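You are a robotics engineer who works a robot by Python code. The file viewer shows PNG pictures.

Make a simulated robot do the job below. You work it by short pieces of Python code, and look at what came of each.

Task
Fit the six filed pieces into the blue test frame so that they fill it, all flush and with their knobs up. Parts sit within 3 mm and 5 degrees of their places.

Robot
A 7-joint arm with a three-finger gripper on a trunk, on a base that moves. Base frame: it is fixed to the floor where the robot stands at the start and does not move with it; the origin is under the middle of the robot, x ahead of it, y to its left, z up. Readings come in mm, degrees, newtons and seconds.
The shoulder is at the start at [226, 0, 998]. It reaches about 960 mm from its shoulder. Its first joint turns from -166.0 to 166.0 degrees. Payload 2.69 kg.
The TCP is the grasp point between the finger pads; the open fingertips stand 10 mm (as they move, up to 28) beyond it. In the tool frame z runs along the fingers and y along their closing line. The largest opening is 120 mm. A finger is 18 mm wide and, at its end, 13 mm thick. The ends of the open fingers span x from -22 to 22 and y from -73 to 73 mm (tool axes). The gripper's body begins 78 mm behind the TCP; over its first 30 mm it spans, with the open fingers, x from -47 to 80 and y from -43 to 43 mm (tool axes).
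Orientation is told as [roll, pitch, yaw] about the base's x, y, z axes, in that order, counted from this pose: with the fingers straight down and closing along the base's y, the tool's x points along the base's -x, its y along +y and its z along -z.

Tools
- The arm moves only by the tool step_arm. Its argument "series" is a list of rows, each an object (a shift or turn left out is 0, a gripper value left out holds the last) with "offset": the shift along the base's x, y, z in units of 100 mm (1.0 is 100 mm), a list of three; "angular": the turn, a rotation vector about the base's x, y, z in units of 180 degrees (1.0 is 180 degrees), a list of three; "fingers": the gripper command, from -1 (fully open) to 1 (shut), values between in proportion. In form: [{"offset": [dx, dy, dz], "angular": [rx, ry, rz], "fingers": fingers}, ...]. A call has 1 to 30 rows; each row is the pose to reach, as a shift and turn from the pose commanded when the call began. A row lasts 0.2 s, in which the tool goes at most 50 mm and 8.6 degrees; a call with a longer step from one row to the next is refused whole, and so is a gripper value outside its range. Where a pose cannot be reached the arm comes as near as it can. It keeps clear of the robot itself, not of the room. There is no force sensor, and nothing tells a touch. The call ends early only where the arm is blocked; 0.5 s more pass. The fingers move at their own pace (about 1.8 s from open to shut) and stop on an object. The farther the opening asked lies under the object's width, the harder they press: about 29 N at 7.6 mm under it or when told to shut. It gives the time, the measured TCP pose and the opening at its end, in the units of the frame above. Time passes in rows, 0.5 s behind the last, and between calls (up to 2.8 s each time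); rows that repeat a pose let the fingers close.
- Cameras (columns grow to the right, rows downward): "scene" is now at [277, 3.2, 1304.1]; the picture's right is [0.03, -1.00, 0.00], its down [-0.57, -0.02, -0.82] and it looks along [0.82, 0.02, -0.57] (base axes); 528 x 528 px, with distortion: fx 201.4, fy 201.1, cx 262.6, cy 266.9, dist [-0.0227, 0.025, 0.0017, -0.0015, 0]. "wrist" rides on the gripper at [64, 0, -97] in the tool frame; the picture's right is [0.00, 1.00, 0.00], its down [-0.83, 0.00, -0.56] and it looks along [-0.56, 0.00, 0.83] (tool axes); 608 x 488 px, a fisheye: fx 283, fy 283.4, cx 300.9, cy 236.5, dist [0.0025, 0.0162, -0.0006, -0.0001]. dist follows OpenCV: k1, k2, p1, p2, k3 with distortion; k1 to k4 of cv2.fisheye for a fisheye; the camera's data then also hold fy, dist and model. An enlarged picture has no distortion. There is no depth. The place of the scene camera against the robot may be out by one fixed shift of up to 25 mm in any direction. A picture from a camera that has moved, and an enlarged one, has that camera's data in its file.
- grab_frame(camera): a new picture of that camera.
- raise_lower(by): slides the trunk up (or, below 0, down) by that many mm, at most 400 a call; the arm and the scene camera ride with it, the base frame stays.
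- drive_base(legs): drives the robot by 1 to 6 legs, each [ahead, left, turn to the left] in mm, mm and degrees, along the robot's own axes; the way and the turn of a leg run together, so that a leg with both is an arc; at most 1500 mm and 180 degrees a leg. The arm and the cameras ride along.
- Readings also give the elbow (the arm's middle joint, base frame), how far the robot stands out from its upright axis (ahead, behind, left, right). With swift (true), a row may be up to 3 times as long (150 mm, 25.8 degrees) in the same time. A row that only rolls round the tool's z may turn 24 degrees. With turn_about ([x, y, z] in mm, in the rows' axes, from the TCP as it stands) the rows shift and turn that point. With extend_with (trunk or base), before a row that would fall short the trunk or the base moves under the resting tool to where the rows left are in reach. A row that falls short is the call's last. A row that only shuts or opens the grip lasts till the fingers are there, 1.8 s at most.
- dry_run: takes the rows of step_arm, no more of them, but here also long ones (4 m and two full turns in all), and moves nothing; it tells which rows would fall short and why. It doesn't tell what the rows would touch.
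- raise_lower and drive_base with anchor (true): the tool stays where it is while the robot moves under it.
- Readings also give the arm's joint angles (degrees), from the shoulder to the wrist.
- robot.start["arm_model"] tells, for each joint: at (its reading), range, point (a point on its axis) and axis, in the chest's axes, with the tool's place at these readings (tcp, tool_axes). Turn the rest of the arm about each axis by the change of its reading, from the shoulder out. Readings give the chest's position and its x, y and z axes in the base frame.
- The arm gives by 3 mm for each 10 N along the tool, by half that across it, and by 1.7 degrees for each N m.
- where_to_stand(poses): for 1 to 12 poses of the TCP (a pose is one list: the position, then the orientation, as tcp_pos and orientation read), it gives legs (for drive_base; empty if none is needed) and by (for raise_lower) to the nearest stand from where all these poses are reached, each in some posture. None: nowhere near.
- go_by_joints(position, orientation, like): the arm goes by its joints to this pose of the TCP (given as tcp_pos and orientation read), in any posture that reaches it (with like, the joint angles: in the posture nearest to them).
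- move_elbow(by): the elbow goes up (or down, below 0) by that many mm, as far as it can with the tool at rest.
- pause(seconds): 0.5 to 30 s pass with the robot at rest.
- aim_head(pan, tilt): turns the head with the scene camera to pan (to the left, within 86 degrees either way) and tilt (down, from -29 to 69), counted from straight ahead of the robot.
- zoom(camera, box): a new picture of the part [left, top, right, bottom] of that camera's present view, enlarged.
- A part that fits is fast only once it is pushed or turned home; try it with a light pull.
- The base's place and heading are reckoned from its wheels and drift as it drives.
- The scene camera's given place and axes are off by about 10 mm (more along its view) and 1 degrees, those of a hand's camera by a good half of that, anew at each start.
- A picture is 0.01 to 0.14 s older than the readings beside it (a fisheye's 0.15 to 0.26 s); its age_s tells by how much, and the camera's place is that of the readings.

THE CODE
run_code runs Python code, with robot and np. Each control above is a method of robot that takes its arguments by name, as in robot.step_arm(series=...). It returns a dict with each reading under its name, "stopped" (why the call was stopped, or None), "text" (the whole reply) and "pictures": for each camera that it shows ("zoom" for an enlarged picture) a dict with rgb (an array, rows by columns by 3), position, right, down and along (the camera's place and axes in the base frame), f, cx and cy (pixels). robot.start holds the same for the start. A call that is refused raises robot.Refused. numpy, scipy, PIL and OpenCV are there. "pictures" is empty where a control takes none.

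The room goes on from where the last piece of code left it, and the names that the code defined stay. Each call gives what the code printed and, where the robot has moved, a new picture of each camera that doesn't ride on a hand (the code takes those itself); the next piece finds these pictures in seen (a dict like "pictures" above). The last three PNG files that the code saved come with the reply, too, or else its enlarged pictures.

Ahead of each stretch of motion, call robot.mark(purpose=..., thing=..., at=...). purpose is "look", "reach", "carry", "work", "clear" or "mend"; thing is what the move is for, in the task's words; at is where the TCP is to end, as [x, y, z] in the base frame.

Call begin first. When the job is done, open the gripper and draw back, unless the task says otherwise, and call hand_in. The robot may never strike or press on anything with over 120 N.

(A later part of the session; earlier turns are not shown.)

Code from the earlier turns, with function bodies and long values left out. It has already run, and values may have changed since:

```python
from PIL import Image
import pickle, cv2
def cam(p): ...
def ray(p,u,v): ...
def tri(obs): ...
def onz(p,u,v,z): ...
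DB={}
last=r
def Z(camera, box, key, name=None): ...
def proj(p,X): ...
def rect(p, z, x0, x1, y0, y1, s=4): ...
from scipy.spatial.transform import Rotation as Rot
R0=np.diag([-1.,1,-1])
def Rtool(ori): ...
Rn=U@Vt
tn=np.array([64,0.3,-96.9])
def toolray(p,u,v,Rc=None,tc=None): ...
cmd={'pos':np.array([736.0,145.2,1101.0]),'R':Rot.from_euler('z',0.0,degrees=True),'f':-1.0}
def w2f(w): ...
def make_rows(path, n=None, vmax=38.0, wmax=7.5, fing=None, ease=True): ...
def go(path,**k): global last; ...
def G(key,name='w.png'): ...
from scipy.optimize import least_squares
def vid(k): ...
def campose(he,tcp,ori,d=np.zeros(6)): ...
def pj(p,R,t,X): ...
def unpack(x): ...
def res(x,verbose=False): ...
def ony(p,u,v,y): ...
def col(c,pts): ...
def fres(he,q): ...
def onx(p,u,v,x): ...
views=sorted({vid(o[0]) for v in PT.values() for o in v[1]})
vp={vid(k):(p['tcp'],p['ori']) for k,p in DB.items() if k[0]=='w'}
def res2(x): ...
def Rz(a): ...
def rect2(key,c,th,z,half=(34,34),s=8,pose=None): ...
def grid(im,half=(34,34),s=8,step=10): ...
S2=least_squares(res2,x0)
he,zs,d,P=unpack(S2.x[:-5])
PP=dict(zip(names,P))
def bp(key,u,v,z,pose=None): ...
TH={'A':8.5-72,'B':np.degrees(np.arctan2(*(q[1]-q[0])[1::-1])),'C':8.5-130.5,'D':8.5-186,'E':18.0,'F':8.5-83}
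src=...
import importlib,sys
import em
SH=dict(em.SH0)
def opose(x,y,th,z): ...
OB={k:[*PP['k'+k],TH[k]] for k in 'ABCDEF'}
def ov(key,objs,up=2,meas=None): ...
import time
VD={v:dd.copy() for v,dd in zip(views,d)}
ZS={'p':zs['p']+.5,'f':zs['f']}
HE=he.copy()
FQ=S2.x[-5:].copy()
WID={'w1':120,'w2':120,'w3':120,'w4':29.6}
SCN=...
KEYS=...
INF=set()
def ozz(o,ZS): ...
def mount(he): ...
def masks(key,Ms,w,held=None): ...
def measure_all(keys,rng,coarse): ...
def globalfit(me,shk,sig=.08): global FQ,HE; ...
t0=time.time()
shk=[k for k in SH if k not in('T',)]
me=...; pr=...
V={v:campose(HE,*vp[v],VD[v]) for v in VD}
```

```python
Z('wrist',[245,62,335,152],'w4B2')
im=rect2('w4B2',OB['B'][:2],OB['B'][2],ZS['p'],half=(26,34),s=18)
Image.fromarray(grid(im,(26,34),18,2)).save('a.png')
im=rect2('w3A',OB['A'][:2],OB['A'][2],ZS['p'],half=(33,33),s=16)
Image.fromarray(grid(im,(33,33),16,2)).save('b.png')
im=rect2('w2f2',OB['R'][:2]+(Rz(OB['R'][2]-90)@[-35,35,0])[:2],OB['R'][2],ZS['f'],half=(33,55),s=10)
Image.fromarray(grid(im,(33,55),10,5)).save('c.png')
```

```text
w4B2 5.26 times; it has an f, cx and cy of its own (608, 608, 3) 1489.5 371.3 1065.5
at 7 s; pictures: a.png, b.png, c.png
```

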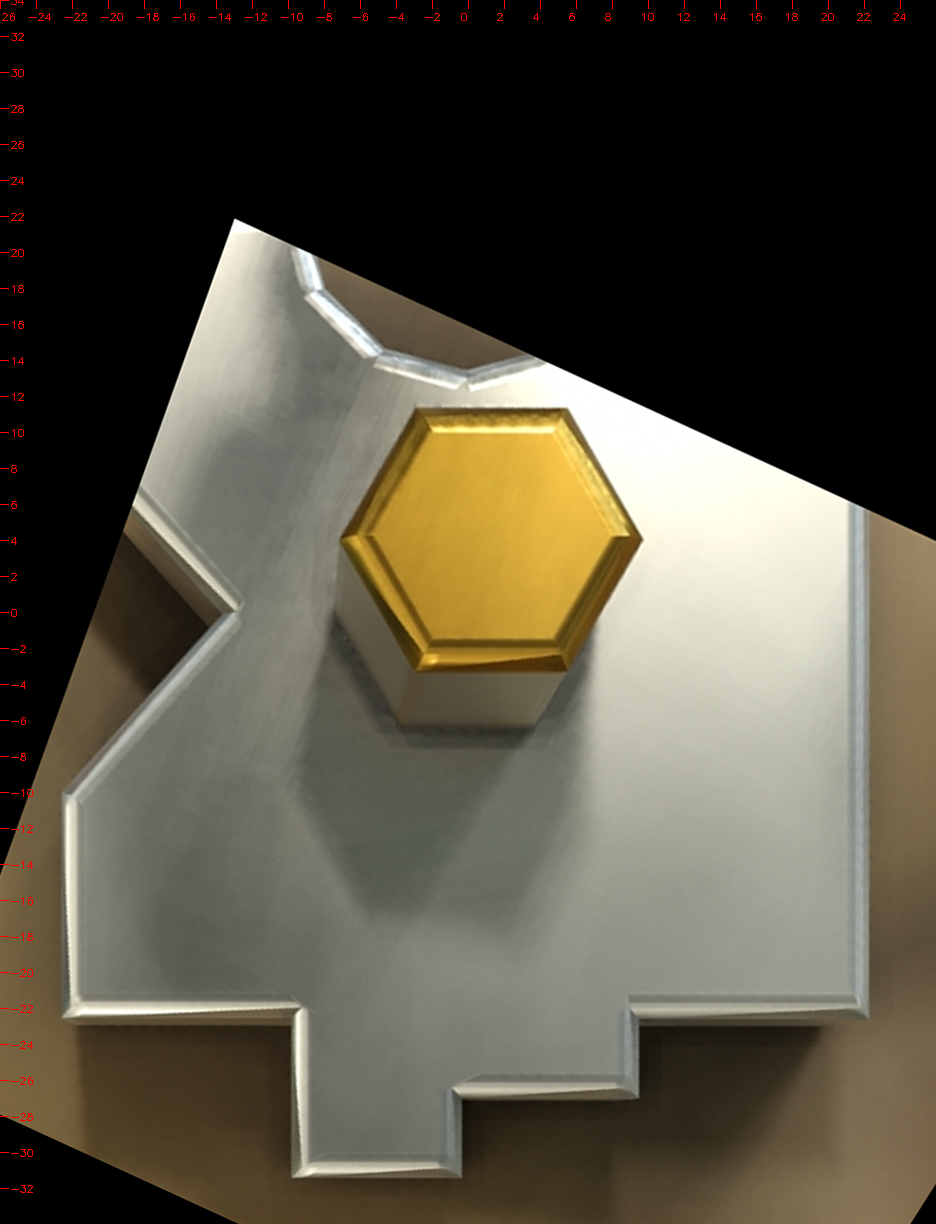

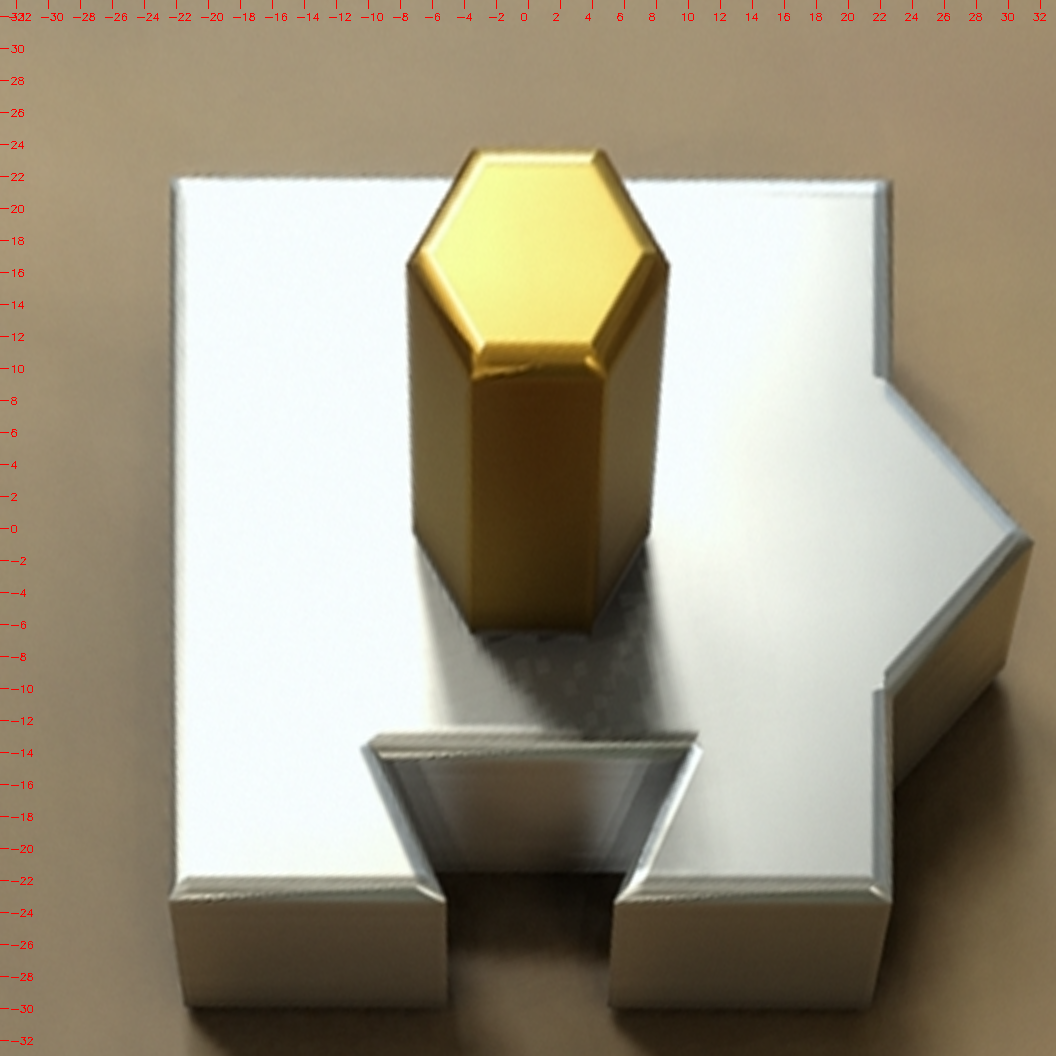

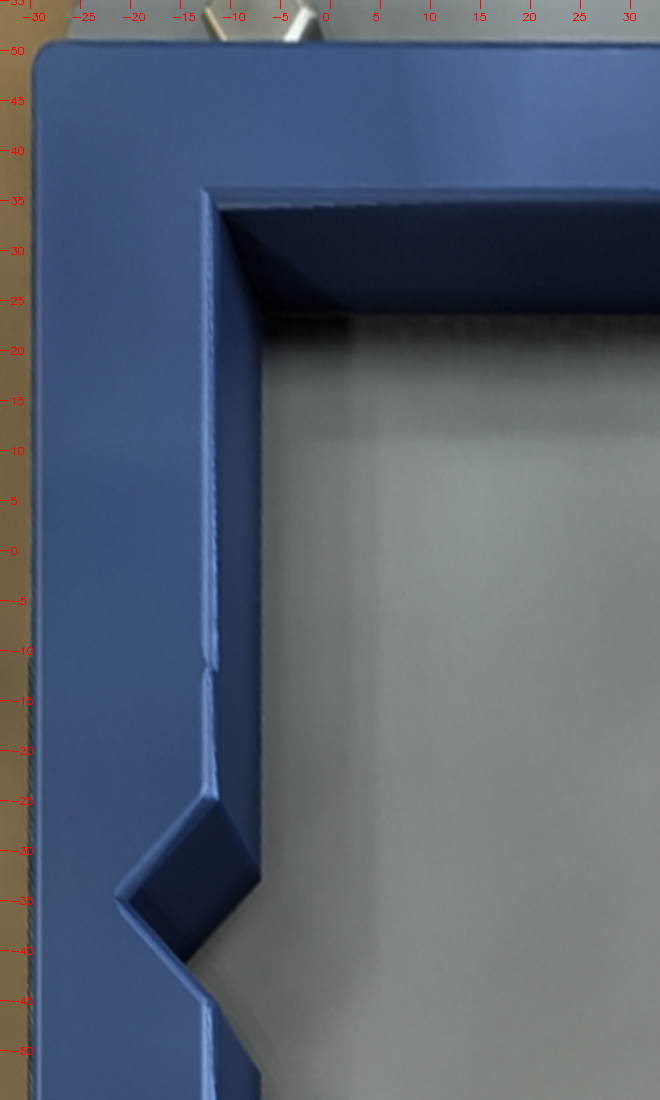

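```python
src2=r'''
def solids(k,S):
    # (polygon with the solid on the left, z top, z bottom, radius)
    if k=='R':
        return [(outline(k,S)[::-1],0.,-S['TF'],S['bf']),(np.array([(-1,-1),(1,-1),(1,1),(-1,1.)])*[S['fu'],S['fv']],0.,-S['TF'],S['bf'])]
    return [(outline(k,S),0.,-S['T'],S['b']),(hexa(S),S['kh'],0.,S['kb'])]
def lines(k,S):
    # [edge, type(0 axis of the round, 1 bottom edge, 2 middle of the round), end, xyz+radius]
    out=[];ids=[]
    for j,(P,z,zb,b) in enumerate(solids(k,S)):
        n=len(P);one=np.ones(n)
        A=[np.c_[offs(P,-b),one*(z-b),one*b],np.c_[P,one*zb,one*0],np.c_[offs(P,-.29*b),one*(z-.29*b),one*0]]
        out.append(np.stack([np.stack([a,np.roll(a,-1,0)],1) for a in A],1));ids+=[j]*n
    return np.concatenate(out),np.array(ids)
def measure(p,k,M,S,mask,kmask,rng,step=2.5,coarse=False,use=(0,1),nobottom=False,bmask=None):
    """rows (edge, type, u, v, weight, px per mm, sign)"""
    Ls,ids=lines(k,S);im=p.setdefault('fl',p['rgb'].astype(np.float32));Hh,Ww=im.shape[:2];out=[]
    cpos=-M[0].T@M[1];so=solids(k,S);poly=so[0][0].astype(np.float32)
    for e,L in enumerate(Ls):
        if ids[e] not in use: continue
        t=L[1,1,:3]-L[1,0,:3];ln=np.linalg.norm(t);t=t/ln;nrm=np.array([t[1],-t[0],0])
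        m=1.1 if not(k=='R' and ids[e]==1) else 4.
        if ln<2*m+.8: continue
        st=step*(2 if k=='R' else 1);n=max(1,int(round((ln-2*m)/st)));hl=(ln-2*m)/n/2
        for i in range(n):
            base=L[1,0,:3]+t*(m+hl*(2*i+1));on=lambda j: L[j,0,:3]+t*((base-L[j,0,:3])@t)
            view=cpos-on(2);front=view@nrm>0;wid=(view@nrm)/view[2]*(so[ids[e]][1]-so[ids[e]][2])
            for ty in((1,2) if front else (0,)):
                X=on(ty);sg=1.
                if ty==0:
                    w_=np.cross(t,cpos-X);w_/=np.linalg.norm(w_)
                    if w_@(nrm+[0,0,.3])<0: w_=-w_
                    X=X+w_*L[0,0,3];ow=w_
                else: ow=nrm
                if ty==1:
                    if nobottom and ids[e]==0: continue
                    if not(k=='R' and ids[e]==1) and not(k!='R' and ids[e]==1):
                        vv=cpos-X;hid=False
                        for ee in(-hl,hl):
                            for fz in(.15,.3,.45,.6,.8,1.):
                                y=X+t*ee+vv/vv[2]*fz*(-X[2]);ds_=cv2.pointPolygonTest(poly,(float(y[0]),float(y[1])),True)
                                if k=='R': ds_=-ds_
                                if ds_>-min(.6,abs(wid)*fz*.8): hid=True
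                        if hid: continue
                Y=np.array([X,X+t*hl,X-t*hl,X+ow*.5])@M[0].T+M[1]
                if (Y[:,2]<10).any(): continue
                q=pjc(p,Y);tt=(q[1]-q[2])/2;u=tt/np.linalg.norm(tt);nn=np.array([u[1],-u[0]])
                if nn@(q[3]-q[0])<0: nn=-nn
                w_=np.cross(M[0]@t,Y[0]);w_/=np.linalg.norm(w_);sc=(pjc(p,Y[0]+w_*.1)-q[0])@nn*10;sg=np.sign(sc);sc=abs(sc)
                r=(rng+(.3 if ty==2 else 0))*sc+1.
                ds=np.arange(-r-3,r+3.01,.5);pts=q[0]+ds[:,None,None]*nn+np.linspace(-1,1,7)[None,:,None]*tt
                if pts.min()<2 or pts[...,0].max()>Ww-3 or pts[...,1].max()>Hh-3: continue
                mk=kmask if(ids[e]==1 and k!='R') else (bmask if (ty==1 and bmask is not None) else mask)
                chk=np.clip(np.array([q[0],q[1],q[2],q[0]+nn*3]).round().astype(int),0,[Ww-1,Hh-1])
                if mk[chk[:,1],chk[:,0]].any(): continue
                pr=cv2.remap(im,pts[...,0].astype(np.float32),pts[...,1].astype(np.float32),cv2.INTER_LINEAR).mean(1)
                gd=gaussian_filter1d(pr,1.5,axis=0,order=1)*2;g=np.linalg.norm(gd,axis=1)
                if k=='R' and ty<2:
                    bl=(pr[:,2]-pr[:,0]);g=np.maximum(-gaussian_filter1d(bl,1.5,order=1)*2,0)*1.5
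                gm=g[5:-5].max()
                pk=[j for j in range(5,len(g)-5) if g[j]>=g[j-1] and g[j]>g[j+1] and g[j]>3.5 and g[j]>.25*gm]
                if not pk: continue
                pos=np.array([ds[j]+.25*(g[j-1]-g[j+1])/(g[j-1]-2*g[j]+g[j+1]) for j in pk]);gv=g[pk]
                if ty==0 and k!='R' and not coarse: j=len(pk)-1
                else: j=np.argmax(gv*np.exp(-.5*(pos/r)**2))
                wt=[1.,.6,.2 if not coarse else .7][ty]
                if ty==1 and abs(wid)<1.5: wt=.3
                out.append((e,ty,*(q[0]+nn*pos[j]),wt,sc,sg))
    return np.array(out).reshape(-1,7)
def eres(p,Ls,M,m):
    if len(m)==0: return np.zeros(0)
    L4=Ls[m[:,0].astype(int),m[:,1].astype(int)];L=L4[...,:3]@M[0].T+M[1]
    d=np.c_[(m[:,2]-p['cx'])/p['f'],(m[:,3]-p['cy'])/p['f'],np.ones(len(m))]
    w=np.cross(L[:,1]-L[:,0],d);w/=np.linalg.norm(w,axis=1)[:,None]
    return -(w*L[:,0]).sum(1)*m[:,6]-L4[:,0,3]
def draw(im,p,k,M,S,col=(255,0,0),up=1,types=(2,),m=None):
    Ls,ids=lines(k,S)
    for L in Ls:
        for ty in types:
            Y=L[ty,:,:3]@M[0].T+M[1]
            if (Y[:,2]<5).any(): continue
            q=(pjc(p,Y)+.5)*up-.5
            if np.abs(q).max()<1e5: cv2.line(im,tuple((q[0]*16).astype(int)),tuple((q[1]*16).astype(int)),col,1,cv2.LINE_AA,4)
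    if m is not None:
        for r in m: cv2.circle(im,tuple((((r[2:4]+.5)*up-.5)*16).astype(int)),24,[(0,255,0),(0,255,255),(255,0,255)][int(r[1])],-1,cv2.LINE_AA,4)
SH0.update(b=1.2,bf=1.2,kb=1.2,kr=7.5,TF=12.,fu=64.6,fv=86.,rr=9.,rd=9.)
'''
open('em.py','w').write(src+src2);importlib.reload(em)
SH.update(b=1.2,bf=1.2,kb=1.2,kr=7.5,TF=12.,c=45.9,g=1.0,gf=1.1,fu=64.6,fv=86.);ZS['f']=879.0;ZS['p']=871.7
shk=[k for k in SH if k not in('b','bf','kb')]
KEYS.append('w4B2')
t0=time.time()
for rng,sg in[(.8,.15),(.45,.08),(.3,.05)]:
    me=measure_all(KEYS,rng,False);pr=globalfit(me,shk,sg)
print(time.time()-t0);print(HE,FQ,ZS);print({k:round(float(v),2) for k,v in SH.items()});print({k:np.round(v,2).tolist() for k,v in OB.items()});print(VD)
for ty in range(3):
    for fr in (0,1):
        e=np.concatenate([v[me[k][:,1]==ty] for k,v in pr.items() if (k[1]=='R')==fr]);print(ty,fr,len(e),np.median(e),np.median(np.abs(e)))
V={v:campose(HE,*vp[v],VD[v]) for v in VD};zs.update(ZS)
Image.fromarray(ov('w3A','A',meas=me)).save('a.png');Image.fromarray(ov('w2f','R',meas=me)).save('b.png');Image.fromarray(ov('w3E','E',meas=me)).save('c.png')
```

```text
Traceback (most recent call last):
  File "code26", line 88, in <module>
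    open('em.py','w').write(src+src2);importlib.reload(em)
                                      ~~~~~~~~~~~~~~~~^^^^
ImportError: module em not in sys.modules
at 7 s; pictures: none, as the robot has not moved
```

```python
import types
def loadem(*srcs):
    m=types.ModuleType('em');exec('\n'.join(srcs),m.__dict__);return m
em=loadem(src,src2)
SH.update(b=1.2,bf=1.2,kb=1.2,kr=7.5,TF=12.,c=45.9,g=1.0,gf=1.1,fu=64.6,fv=86.);ZS['f']=879.0;ZS['p']=871.7
shk=[k for k in SH if k not in('b','bf','kb')]
KEYS.append('w4B2')
t0=time.time()
for rng,sg in[(.8,.15),(.45,.08),(.3,.05)]:
    me=measure_all(KEYS,rng,False);pr=globalfit(me,shk,sg)
print(time.time()-t0);print(HE,FQ,ZS);print({k:round(float(v),2) for k,v in SH.items()});print({k:np.round(v,2).tolist() for k,v in OB.items()});print(VD)
for ty in range(3):
    for fr in (0,1):
        e=np.concatenate([v[me[k][:,1]==ty] for k,v in pr.items() if (k[1]=='R')==fr]);print(ty,fr,len(e),np.median(e),np.median(np.abs(e)))
V={v:campose(HE,*vp[v],VD[v]) for v in VD};zs.update(ZS)
Image.fromarray(ov('w3A','A',meas=me)).save('a.png');Image.fromarray(ov('w2f','R',meas=me)).save('b.png');Image.fromarray(ov('w3E','E',meas=me)).save('c.png')
```

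```text
n 3724 med abs 0.12275879489311947 cost 130.3241850165296
n 3686 med abs 0.11065883072790506 cost 154.39021202282345
n 3667 med abs 0.10763612116731736 cost 174.34002623374602
80.1964704990387
[-5.05 -1.41  3.51  0.3  -0.16 -0.22] [12.97  2.1   3.59  4.17  1.62] {'p': np.float64(871.8587403103621), 'f': np.float64(879.3635421399754)}
{'c': 45.74, 'g': 0.7, 'gf': 0.8, 'b': 1.2, 'bf': 1.2, 'wv': 9.64, 'dv': 8.65, 'wn': 4.91, 'wt': 8.86, 'dd': 8.87, 'wr': 5.97, 'dr': 8.66, 'rr': 8.89, 'rd': 8.85, 'ws': 10.08, 'ds': 8.96, 'ds2': 4.5, 'tn': 3.5, 'th': 9.1, 't1': 4.49, 't2': 9.31, 'ch': 15.86, 'fu': 64.71, 'fv': 85.67, 'kr': 7.4, 'kh': 19.94, 'kb': 1.2, 'T': 11.4, 'TF': 11.75}
{'A': [835.2, -74.75, -63.6], 'B': [800.67, 39.7, -22.24], 'C': [919.83, -44.27, -121.13], 'D': [899.82, 37.21, -177.14], 'E': [1023.05, -30.72, 17.72], 'F': [982.64, 52.59, -73.91], 'B0': [819.47, 16.55, -17.26], 'R': [890.57, 162.41, 8.61]}
{'w0': array([ 3.35,  0.68,  0.31, -0.09, -0.03,  0.11]), 'w1': array([-0.65,  0.37, -0.07,  0.02, -0.05,  0.11]), 'w2': array([ 0.67, -0.35, -0.45, -0.07, -0.04, -0.02]), 'w3': array([ 0.02,  1.17, -0.93,  0.01,  0.1 , -0.09]), 'w4': array([-0.04, -1.2 ,  1.45,  0.09, -0.07, -0.01])}
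0 0 807 -0.0006812791735952839 0.0696247680483928
0 1 551 -0.020425391406051263 0.05654016130946782
1 0 695 0.005778191967561241 0.10568866864544191
1 1 362 0.009981373819371697 0.07156454137921742
2 0 829 0.01515624664654247 0.22952795708694396
2 1 423 0.16740434660548686 0.27889578534948356
at 7 s; pictures: a.png, b.png, c.png
```

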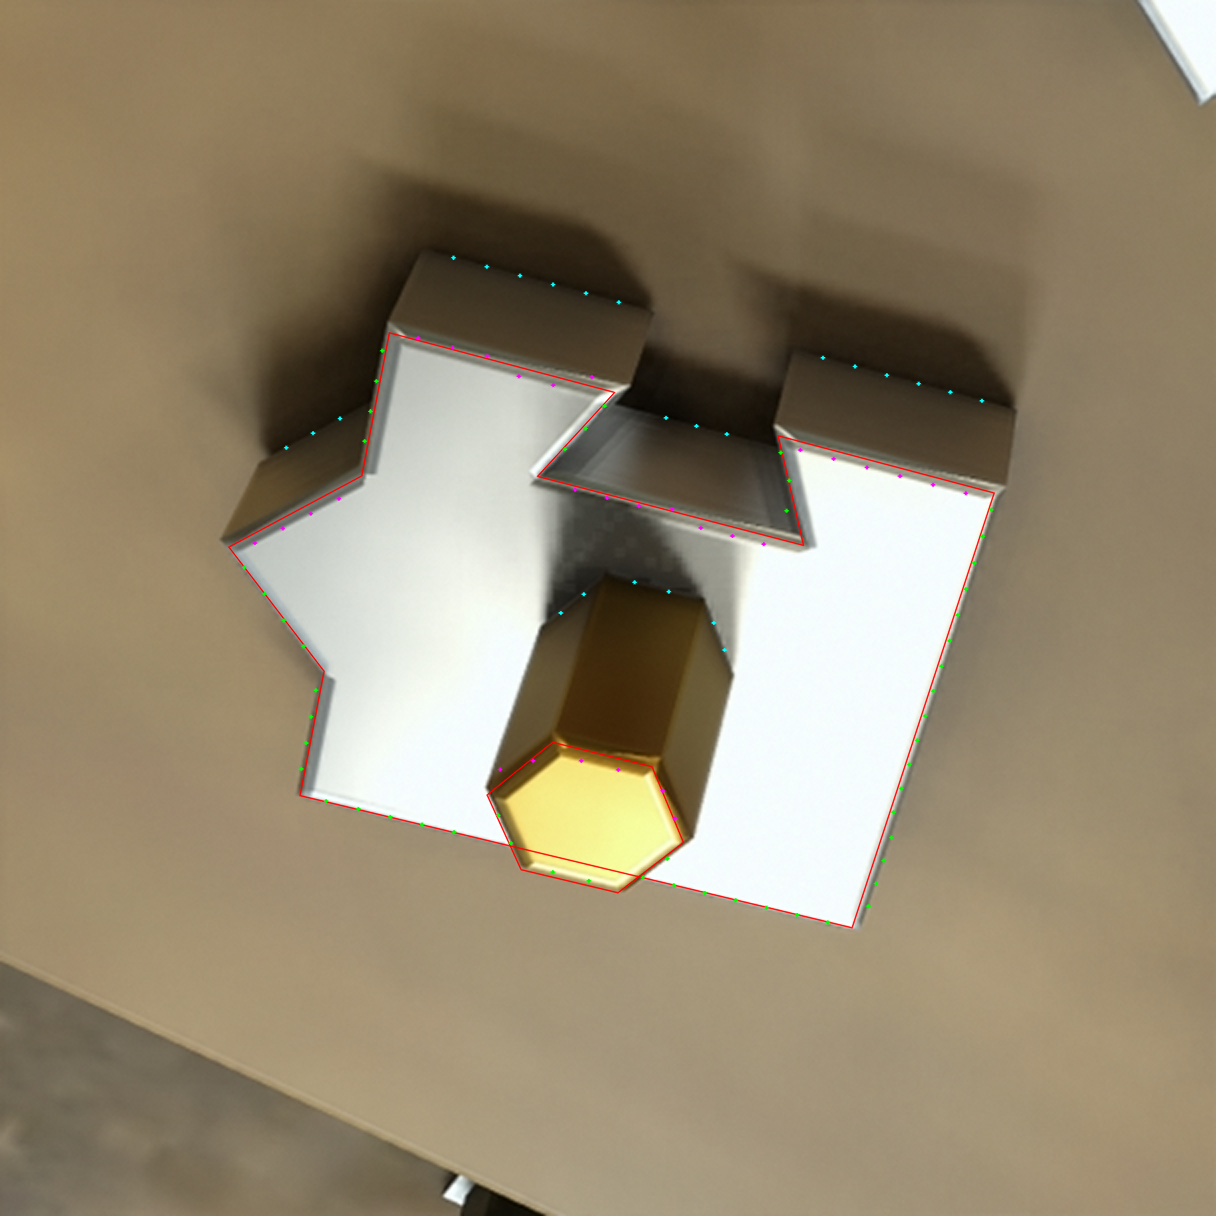

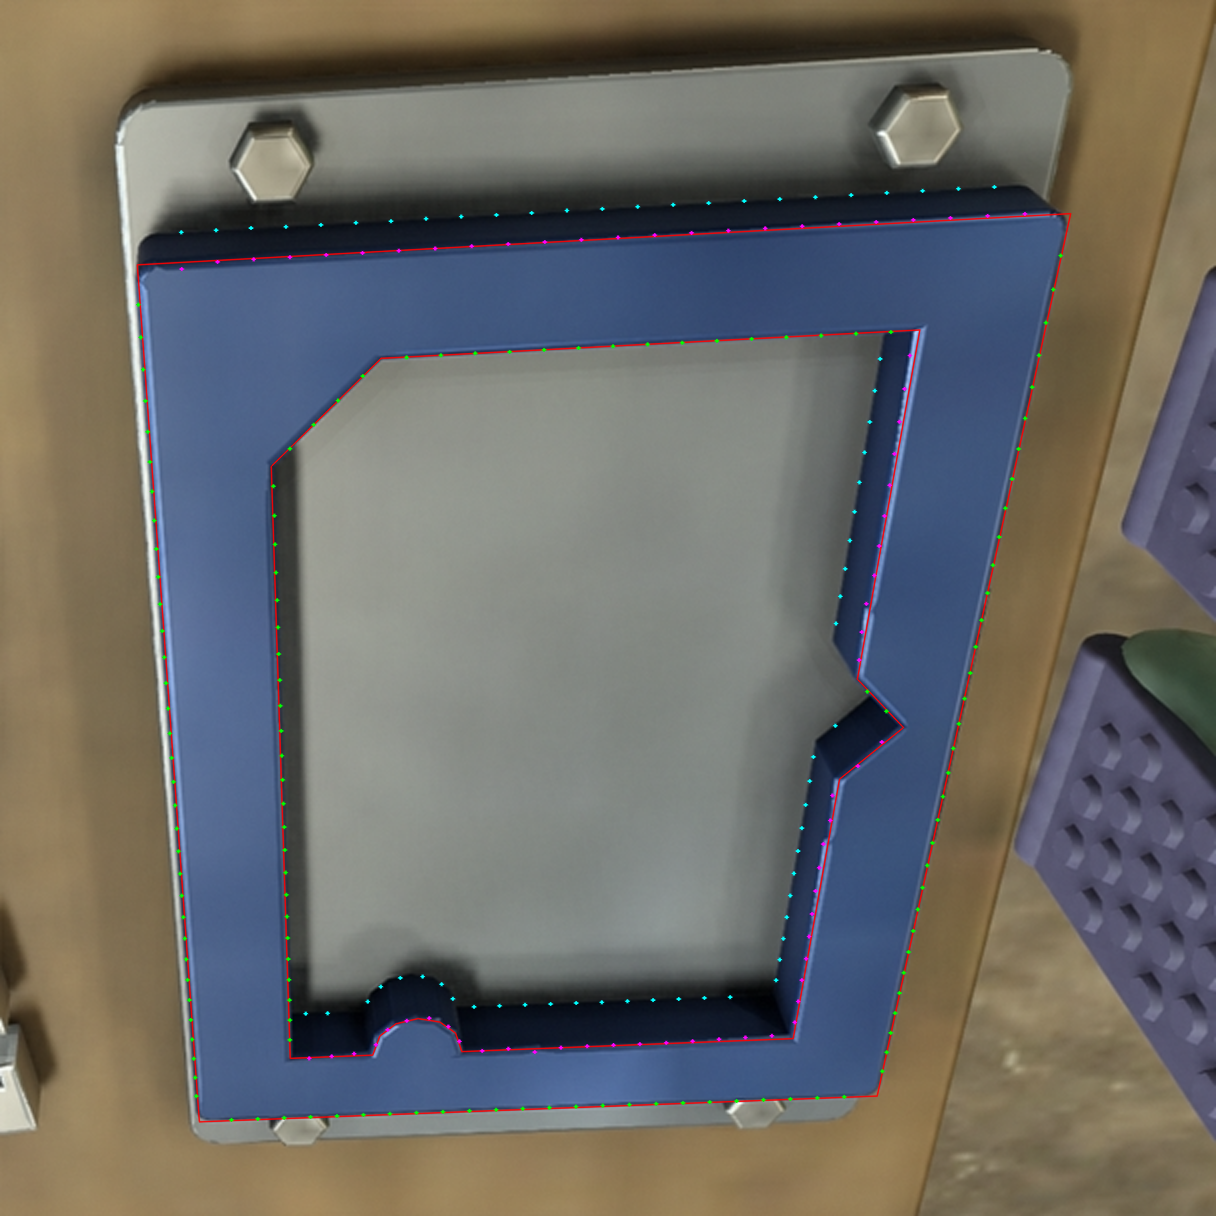

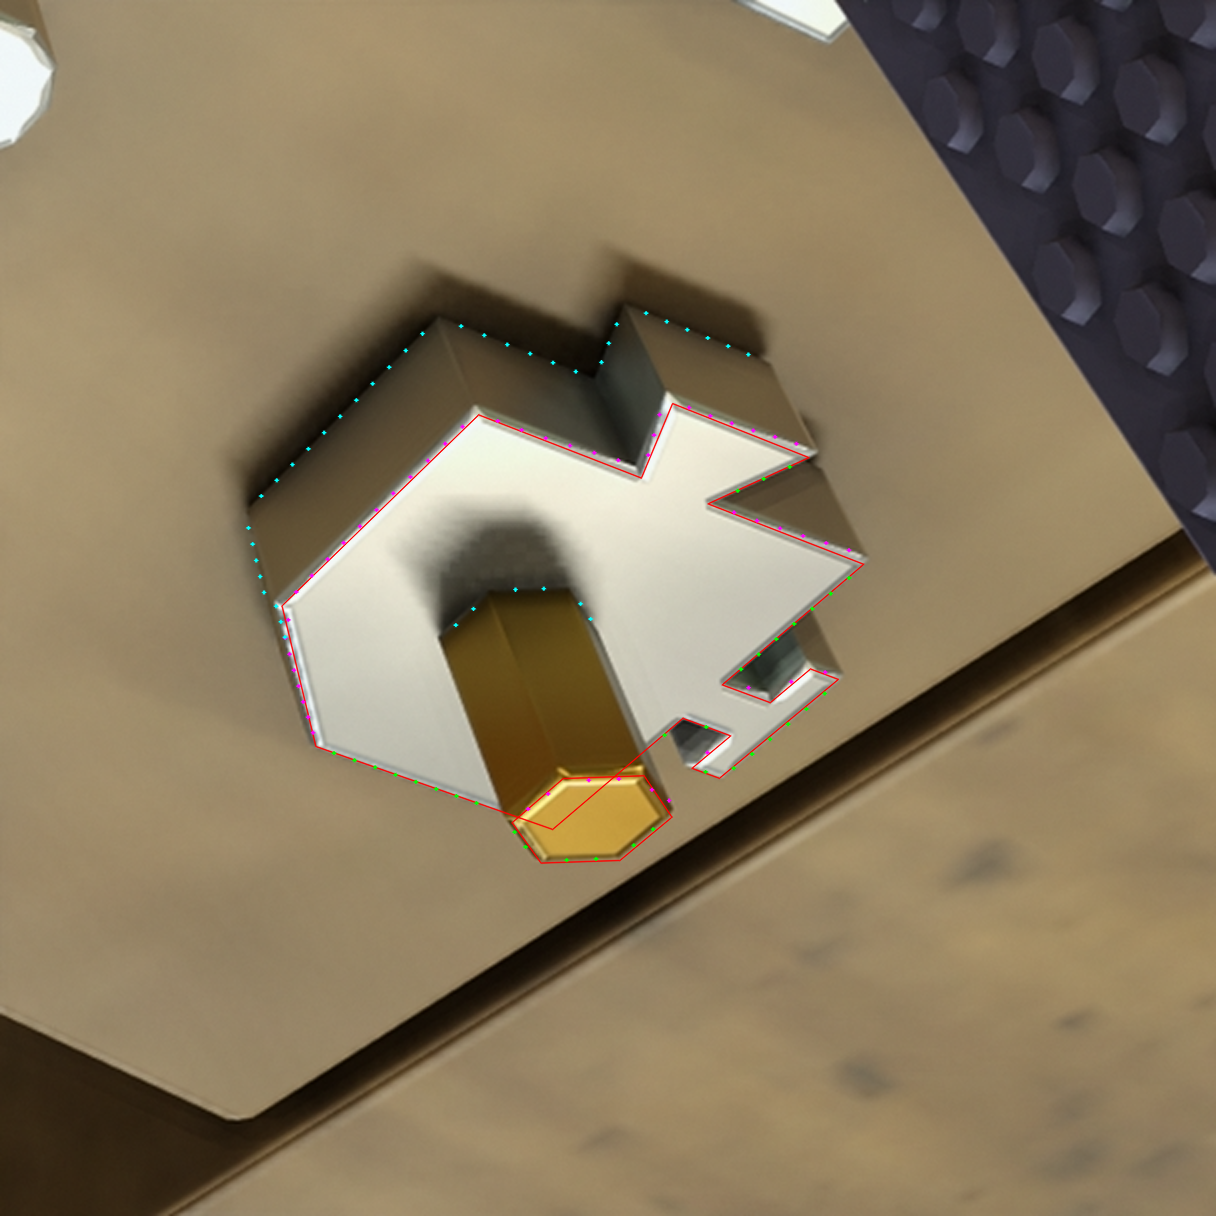

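```python
def toolpose(C):
    Rc,tc=mount(HE);Rt=C[0]@Rc.T;return Rt,C[1]-Rt@tc
def ori_of(Rt): return Rot.from_matrix(Rt@R0.T).as_euler('xyz',degrees=True)
Rt,tt=toolpose(V['w4']);print(tt,ori_of(Rt))
tgt=np.array([OB['B'][0],OB['B'][1],ZS['p']+3.5+28.1]);yaw=OB['B'][2]-30
robot.mark(purpose='reach',thing='filed piece with the round notch and stepped tab',at=[float(x) for x in tgt])
off=(cmd['pos']-tt)*.6
mid=tgt+off+np.r_[(tt-tgt)[:2]*.2,14]
r=go([(mid,yaw+.8),(tgt+off,yaw)],n=5)
G('w5')
Z('wrist',[220,100,400,280],'w5B','a.png')
Z('wrist',[350,20,590,250],'w5f');
```

```text
[818.46  17.5  931.55] [  0.21   0.22 -47.31]
rows 5 stopped None cmd [800.87  38.92 902.53] -52.24 read [801.6, 39.0, 903.8] [0.1, -0.1, -52.2] w 29.6 J [62.1, 107.0, -73.4, 128.2, -66.7, 92.0, -58.7] elbow [643.7, -284.3, 1114.8] chest [350.8, 1.7, 997.4]
w5B 3.00 times; it has an f, cx and cy of its own (608, 608, 3) 849.3 270.7 467.2
w5f 0.97 times; it has an f, cx and cy of its own (608, 608, 3) 274.1 19.9 587.7
at 9 s; pictures: scene, w.png, a.png
```

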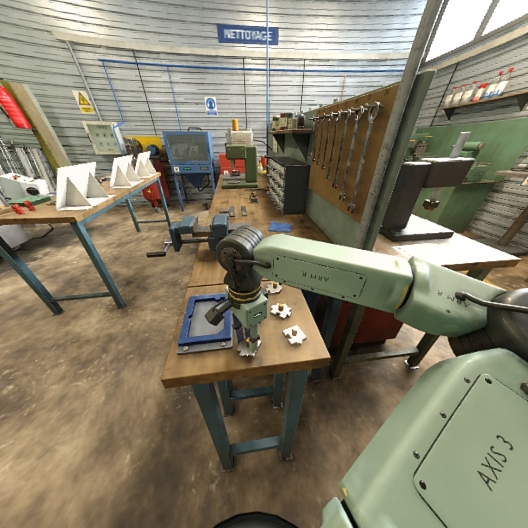

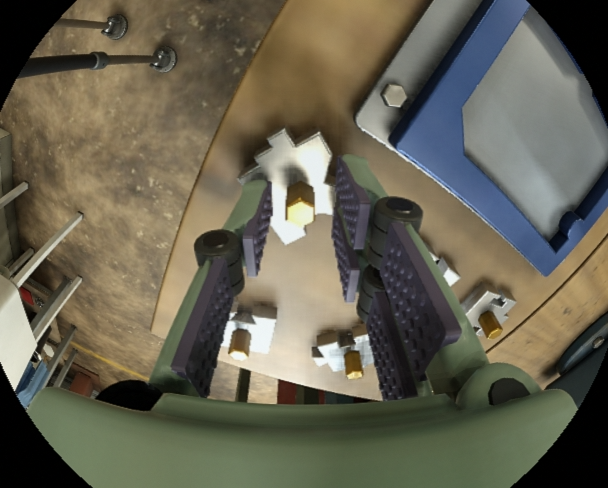

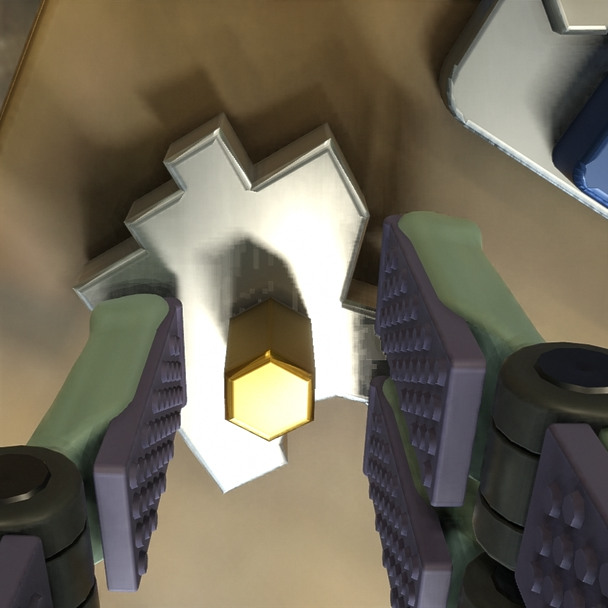

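```python
FD=np.array([0.0025,0.0162,-0.0006,-0.0001])
def fish(Y):
    r=np.hypot(Y[...,0],Y[...,1]);th=np.arctan2(r,Y[...,2]);td=th*(1+FD[0]*th**2+FD[1]*th**4+FD[2]*th**6+FD[3]*th**8)
    return np.stack([300.9+283*td*Y[...,0]/r,236.5+283.4*td*Y[...,1]/r],-1)
def autozoom(key,X,C,name=None,pad=6,quiet=True):
    q=fish((np.asarray(X)-C[1])@C[0]);lo=q.min(0)-pad;hi=q.max(0)+pad
    lo=np.maximum(lo,[25,5]);hi=np.minimum(hi,[595,395])
    if (hi-lo<30).any(): return None
    z=robot.zoom(camera='wrist',box=[float(lo[0]),float(lo[1]),float(hi[0]),float(hi[1])]);p=dict(z['pictures']['zoom'])
    p.update(camera='wrist',tcp=np.array(last['tcp_pos']),ori=np.array(last['orientation']));DB[key]=p
    if name: Image.fromarray(p['rgb']).save(name)
    return key
def piecepts(k,pose):
    P=em.outline(k,SH);X=np.r_[np.c_[P,np.zeros(len(P))],np.c_[P,np.full(len(P),-12)],np.c_[em.hexa(SH),np.full(6,20)]];return X@pose[0].T+pose[1]
def newview(v,objs,w):
    vp[v]=(np.array(last['tcp_pos']),np.array(last['orientation']));VD[v]=np.zeros(6);WID[v]=w;SCN[v]=list(objs);return campose(HE,*vp[v])
def heldpose(h,base=None):
    # h: x,y,z (tool frame) of the piece's top centre, tilts about tool x,y, and the piece's heading minus the hand's yaw
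    return Rot.from_rotvec(np.radians([h[3],h[4],0])).as_matrix()@R0.T@Rz(h[5]-90),np.array(h[:3])
def track(v,keys,free=(),held=None,h0=None,hs=(1,1,1,1,1,1.5),rngs=((2.,.4,True),(.9,.15,False),(.45,.08,False),(.3,.05,False)),fs=(3,3,3),skip=(),show=None,up=2):
    d=VD[v].copy();O={o:np.array(OB[o],float) for o in free};O0={o:O[o].copy() for o in free};h=None if held is None else np.array(h0,float)
    Rc,tc=mount(HE);objs=[o for o in SCN[v] if o not in skip];L={k:em.lines(k,SH)[0] for k in 'ABCDEFR'}
    def state(x):
        C=campose(HE,*vp[v],x[:6]);Ms={}
        for o in SCN[v]:
            ob=x[6+3*list(free).index(o):][:3] if o in free else OB[o];Ms[o]=em.rel(C,opose(*ob,ozz(o,ZS)))
        H=None if held is None else em.rel((Rc,tc),heldpose(x[-6:]))
        return Ms,H
    x=np.concatenate([d]+[O[o] for o in free]+([h] if held else []))
    for rng,sig,co in rngs:
        Ms,H=state(x);me={}
        for key in keys:
            m,km,kh=masks(key,Ms,WID[v],None if held is None else (held,H))
            bm=m.copy()
            for o in SCN[v]:
                if o in INF: em.bodymask(bm,DB[key],o[0],Ms[o],SH)
            for o in objs:
                a=em.measure(DB[key],o[0],Ms[o],SH,m,km,rng,coarse=co,nobottom=(o in INF),bmask=bm if o=='R' else None)
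                if len(a)>=5: me[(key,o)]=a
            if held:
                fm=np.zeros_like(m);em.fingermask(fm,DB[key],WID[v]-1.5,Rc,tc);k2=np.zeros_like(m);em.fingermask(k2,DB[key],WID[v]+4,Rc,tc)
                a=em.measure(DB[key],held,H,SH,kh,k2,rng,coarse=co,step=2.)
                if len(a)>=5: me[(key,'H')]=a
        def f(x,parts=False):
            Ms,H=state(x);r=[x[:3]/1.,x[3:6]/.2]+[(x[6+3*i:9+3*i]-O0[o])/fs for i,o in enumerate(free)]
            if held: r.append((x[-6:]-h0)/hs)
            pr={}
            for (key,o),m in me.items():
                e=em.eres(DB[key],L[held if o=='H' else o[0]],H if o=='H' else Ms[o],m);pr[(key,o)]=e
                e=e/np.hypot(sig,.5/m[:,5]);r.append(np.sign(e)*np.sqrt(2*np.log1p(e*e/2))*m[:,4]*.5)
            return pr if parts else np.concatenate(r)
        s=least_squares(f,x,max_nfev=15,x_scale='jac');x=s.x
    pr=f(x,True);sd=np.sqrt(np.diag(np.linalg.inv(s.jac.T@s.jac)))
    VD[v]=x[:6].copy();V[v]=campose(HE,*vp[v],VD[v])
    for i,o in enumerate(free): OB[o]=list(x[6+3*i:9+3*i]);print(o,x[6+3*i:9+3*i],'moved',x[6+3*i:9+3*i]-O0[o],'sd',sd[6+3*i:9+3*i])
    Rt,tt=toolpose(V[v]);print('tool',tt,ori_of(Rt),'minus cmd',tt-cmd['pos'],round(ori_of(Rt)[2]-cmd['yaw'],2),'minus read',VD[v],'sd',sd[:6])
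    print({k[0]+':'+k[1]:(len(e),round(float(np.median(np.abs(e[me[k][:,1]<2]))),2) if (me[k][:,1]<2).any() else None) for k,e in pr.items()})
    if held: print('held',x[-6:],'sd',sd[-6:])
    Ms,H=state(x)
    for key,name in (show or []):
        p=DB[key];im=cv2.resize(p['rgb'],None,fx=up,fy=up,interpolation=cv2.INTER_CUBIC)
        for o in SCN[v]: em.draw(im,p,o[0],Ms[o],SH,up=up,m=me.get((key,o)),col=(255,0,0))
        if held: em.draw(im,p,held,H,SH,up=up,m=me.get((key,'H')),col=(255,128,0))
        Image.fromarray(im).save(name)
    return Rt,tt,(x[-6:].copy() if held else None)
def inhand(Rt,tt,o):
    R,t=opose(*OB[o],ozz(o,ZS));q=Rt.T@(t-tt);z=Rt.T@R[:,2]
    return np.r_[q,np.degrees(z[1]),-np.degrees(z[0]),OB[o][2]-ori_of(Rt)[2]]
C=newview('w5','ABCDEFR',29.6)
ks=['w5B','w5f']+[k for k in [autozoom('w5'+o,piecepts(o,opose(*OB[o],ZS['p'])),C) for o in 'AC'] if k]
Rt,tt,_=track('w5',ks,free=['B'],show=[('w5B','a.png')],skip='DE')
hB0=inhand(Rt,tt,'B');print(hB0)
```

```text
B [800.53  39.58 -22.15] moved [-0.13 -0.12  0.08] sd [0.07 0.12 0.17]
tool [801.87  39.93 903.49] [  0.08  -0.07 -52.25] minus cmd [1.   1.01 0.96] -0.02 minus read [ 0.27  0.93 -0.31  0.01  0.03 -0.05] sd [0.05 0.1  0.09 0.03 0.05 0.03]
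{'w5B:B': (72, 0.04), 'w5f:B': (42, 0.15), 'w5f:R': (195, 0.04), 'w5A:A': (31, 0.05), 'w5C:C': (48, 0.1)}
[ 0.58 -1.32 31.63  0.08  0.07 30.1 ]
at 9 s; pictures: a.png
```

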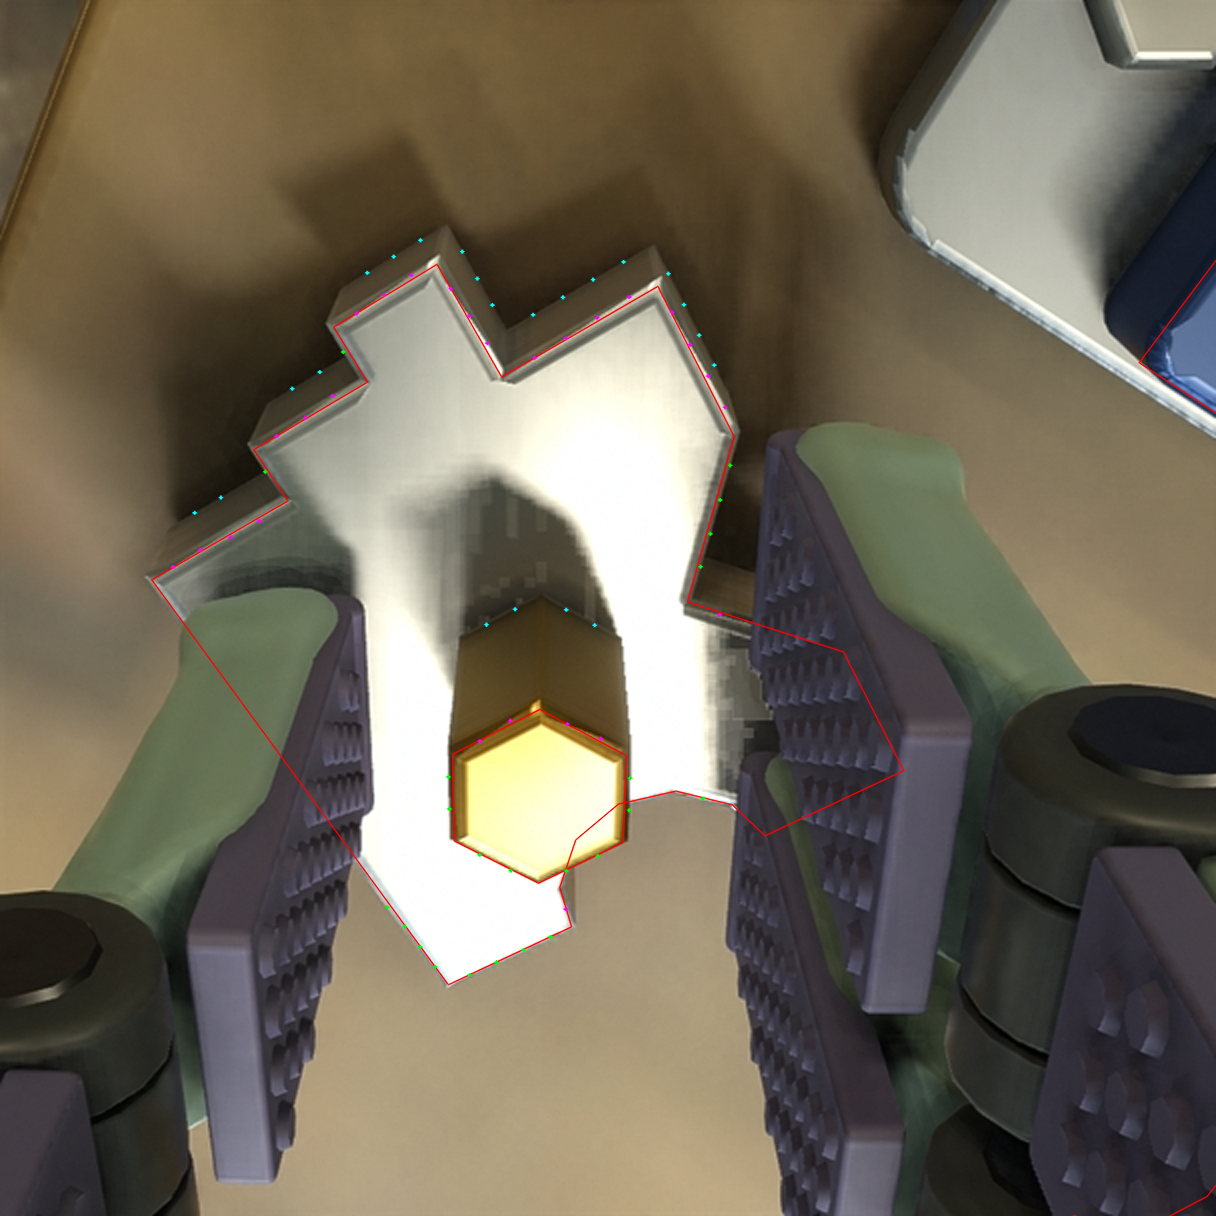

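```python
def grip(w):
    global last
    r=robot.step_arm(series=[{'fingers':w2f(w)}]);cmd['f']=w2f(w);last=r
    print('stopped',r['stopped'],'read',r['tcp_pos'],r['orientation'],'w',r['width']);return r
grip(4)
C=newview('w6','ACDEFR',last['width'])
Z('wrist',[220,100,400,280],'w6B')
Z('wrist',[350,20,590,250],'w6f')
Rt,tt,hB=track('w6',['w6B','w6f'],held='B',h0=np.r_[0,0,hB0[2:]],show=[('w6B','a.png')],skip='ACDEF')
```

```text
stopped None read [801.2, 39.5, 902.9] [0.1, -0.1, -52.2] w 12.8
w6B 3.00 times; it has an f, cx and cy of its own (608, 608, 3) 849.3 270.7 467.2
w6f 0.97 times; it has an f, cx and cy of its own (608, 608, 3) 274.1 19.9 587.7
tool [801.76  39.75 902.98] [ -0.    -0.11 -52.18] minus cmd [0.89 0.83 0.45] 0.06 minus read [ 0.56  0.25  0.08 -0.07  0.07  0.02] sd [0.21 0.13 0.4  0.12 0.07 0.07]
{'w6B:H': (78, 0.05), 'w6f:R': (192, 0.03), 'w6f:H': (46, 0.09)}
held [ 0.57  0.97 30.72 -0.22  0.11 31.32] sd [0.14 0.1  0.27 0.37 0.32 0.31]
at 10 s; pictures: scene, a.png
```

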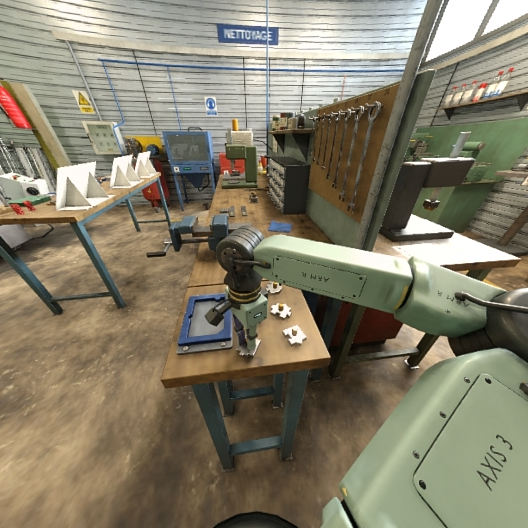

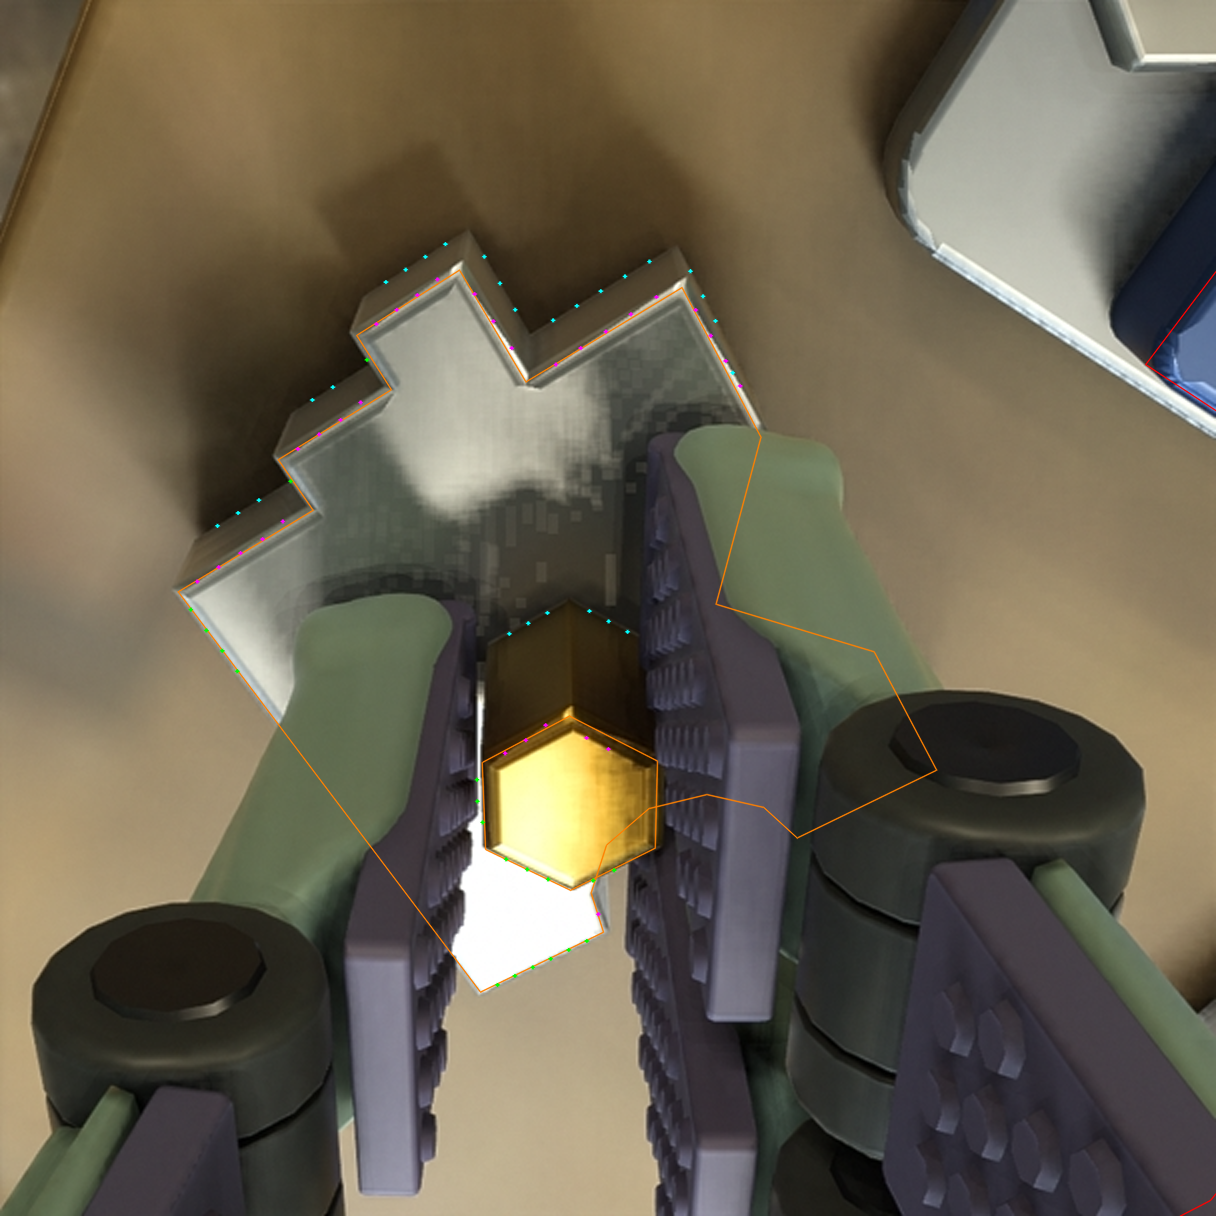

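```python
def cellpose(k):
    c=np.r_[OB['R'][:2],0]+Rz(OB['R'][2]-90)@np.r_[np.array(em.CELL[k])*SH['c'],0];return np.array([c[0],c[1],OB['R'][2]])
def handfor(goal,h,gap):
    # hand pose that puts the held piece on goal with its underside gap above the frame's top
    yaw=goal[2]-h[5];Rt=Rz(yaw)@R0
    return np.r_[goal[:2],ZS['f']+gap+12]-Rt@h[:3],yaw
gB=cellpose('B');hB[2]=30.9
pos,yaw=handfor(gB,hB,4.0);print(gB,pos,yaw)
pos=pos-np.array([.4,.6,.3])
p0=cmd['pos'].copy();y0=cmd['yaw']
path=[(p0+[0,0,22],y0),(np.r_[p0[:2]*.8+pos[:2]*.2,946],y0*.8+yaw*.2),(np.r_[p0[:2]*.15+pos[:2]*.85,950],y0*.1+yaw*.9),(pos+[0,0,13],yaw),(pos,yaw)]
rows,Q=make_rows(path,vmax=28);print(Q);print(robot.dry_run(series=rows)['text'])
```

```text
[939.21 146.64   8.61] [939.36 145.53 926.26] -22.70938090558247
[[800.87  38.92 915.38 -52.24]
 [807.01  43.63 935.29 -50.94]
 [828.6   60.21 946.01 -46.31]
 [848.07  75.16 947.71 -41.72]
 [868.8   91.07 948.91 -36.55]
 [889.9  107.27 949.65 -31.45]
 [910.49 123.07 949.97 -27.05]
 [932.55 140.01 945.93 -23.57]
 [938.96 144.93 934.69 -22.71]
 [938.96 144.93 925.96 -22.71]]
every row is in reach
at 10 s; pictures: scene
```

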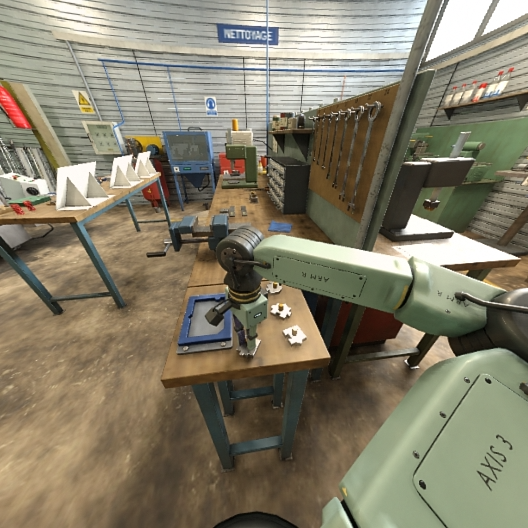

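```python
robot.mark(purpose='carry',thing='filed piece with the round notch and stepped tab, to the far right corner of the test frame',at=[float(pos[0]),float(pos[1]),910.5])
r=go(path,vmax=28)
def frametiles(v,C,names=None):
    ks=[];Rf,tf=opose(*OB['R'],ZS['f'])
    for i,(u0,u1,v0,v1) in enumerate([(-68,0,-90,0),(0,68,-90,0),(-68,0,0,90),(0,68,0,90)]):
        X=np.array([(u,w_,z) for u in np.linspace(u0,u1,4) for w_ in np.linspace(v0,v1,4) for z in(0,-12)])@Rf.T+tf
        k=autozoom(v+'r%d'%i,X,C,pad=2)
        if k: ks.append(k)
    return ks
def heldworld(Rt,tt,h):
    R,t=heldpose(h);R=Rt@R;t=tt+Rt@t
    b=t-R[:,2]*12
    return np.array([b[0],b[1],np.degrees(np.arctan2(R[1,1],R[0,1]))]),b[2]-ZS['f'],np.degrees(R[:2,2])
def look(v,k,h,objs,free=(),skip=(),hs=(.7,.7,.5,.7,.7,1.5)):
    C=newview(v,objs,last['width']);G(v)
    Z('wrist',[230,110,380,260],v+'h');ks=[v+'h']+frametiles(v,C)
    Rt,tt,h2=track(v,ks,held=k,h0=h,hs=hs,free=free,skip=skip,show=[(v+'h','a.png')])
    w_,gap,tl=heldworld(Rt,tt,h2);print('piece',w_,'gap',round(gap,2),'tilt',tl,'nominal minus piece',cellpose(k)-w_)
    return Rt,tt,h2,w_,gap
Rt,tt,hB,wB,gap=look('w7','B',hB,'ACDEFR',skip='ACDE')
```

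```text
rows 10 stopped None cmd [938.96 144.93 925.96] -22.71 read [939.4, 143.3, 925.9] [-0.2, 0.1, -22.6] w 12.8 J [33.9, 106.0, -80.2, 96.0, -72.8, 98.0, -92.6] elbow [758.4, -160.0, 1103.3] chest [351.0, 1.7, 997.4]
w7h 3.69 times; it has an f, cx and cy of its own (608, 608, 3) 1044.5 286.4 516.0
tool [939.32 145.05 926.6 ] [ -0.36   0.17 -22.62] minus cmd [0.36 0.12 0.64] 0.09 minus read [-0.08  1.75  0.7  -0.12  0.13 -0.02] sd [0.15 0.14 0.09 0.1  0.09 0.03]
{'w7h:R': (13, 0.05), 'w7h:H': (80, 0.06), 'w7r0:R': (79, 0.06), 'w7r0:H': (33, 0.07), 'w7r1:R': (78, 0.03), 'w7r1:H': (24, 0.06), 'w7r2:R': (74, 0.06), 'w7r2:H': (39, 0.16), 'w7r3:F': (20, 0.03), 'w7r3:R': (35, 0.03), 'w7r3:H': (80, 0.06)}
held [ 0.81  0.93 30.09 -0.12 -0.37 31.51] sd [0.09 0.06 0.17 0.22 0.23 0.19]
piece [938.8  146.02   8.89] gap 5.15 tilt [-0.09  0.3 ] nominal minus piece [ 0.42  0.62 -0.28]
at 12 s; pictures: scene, w.png, a.png
```

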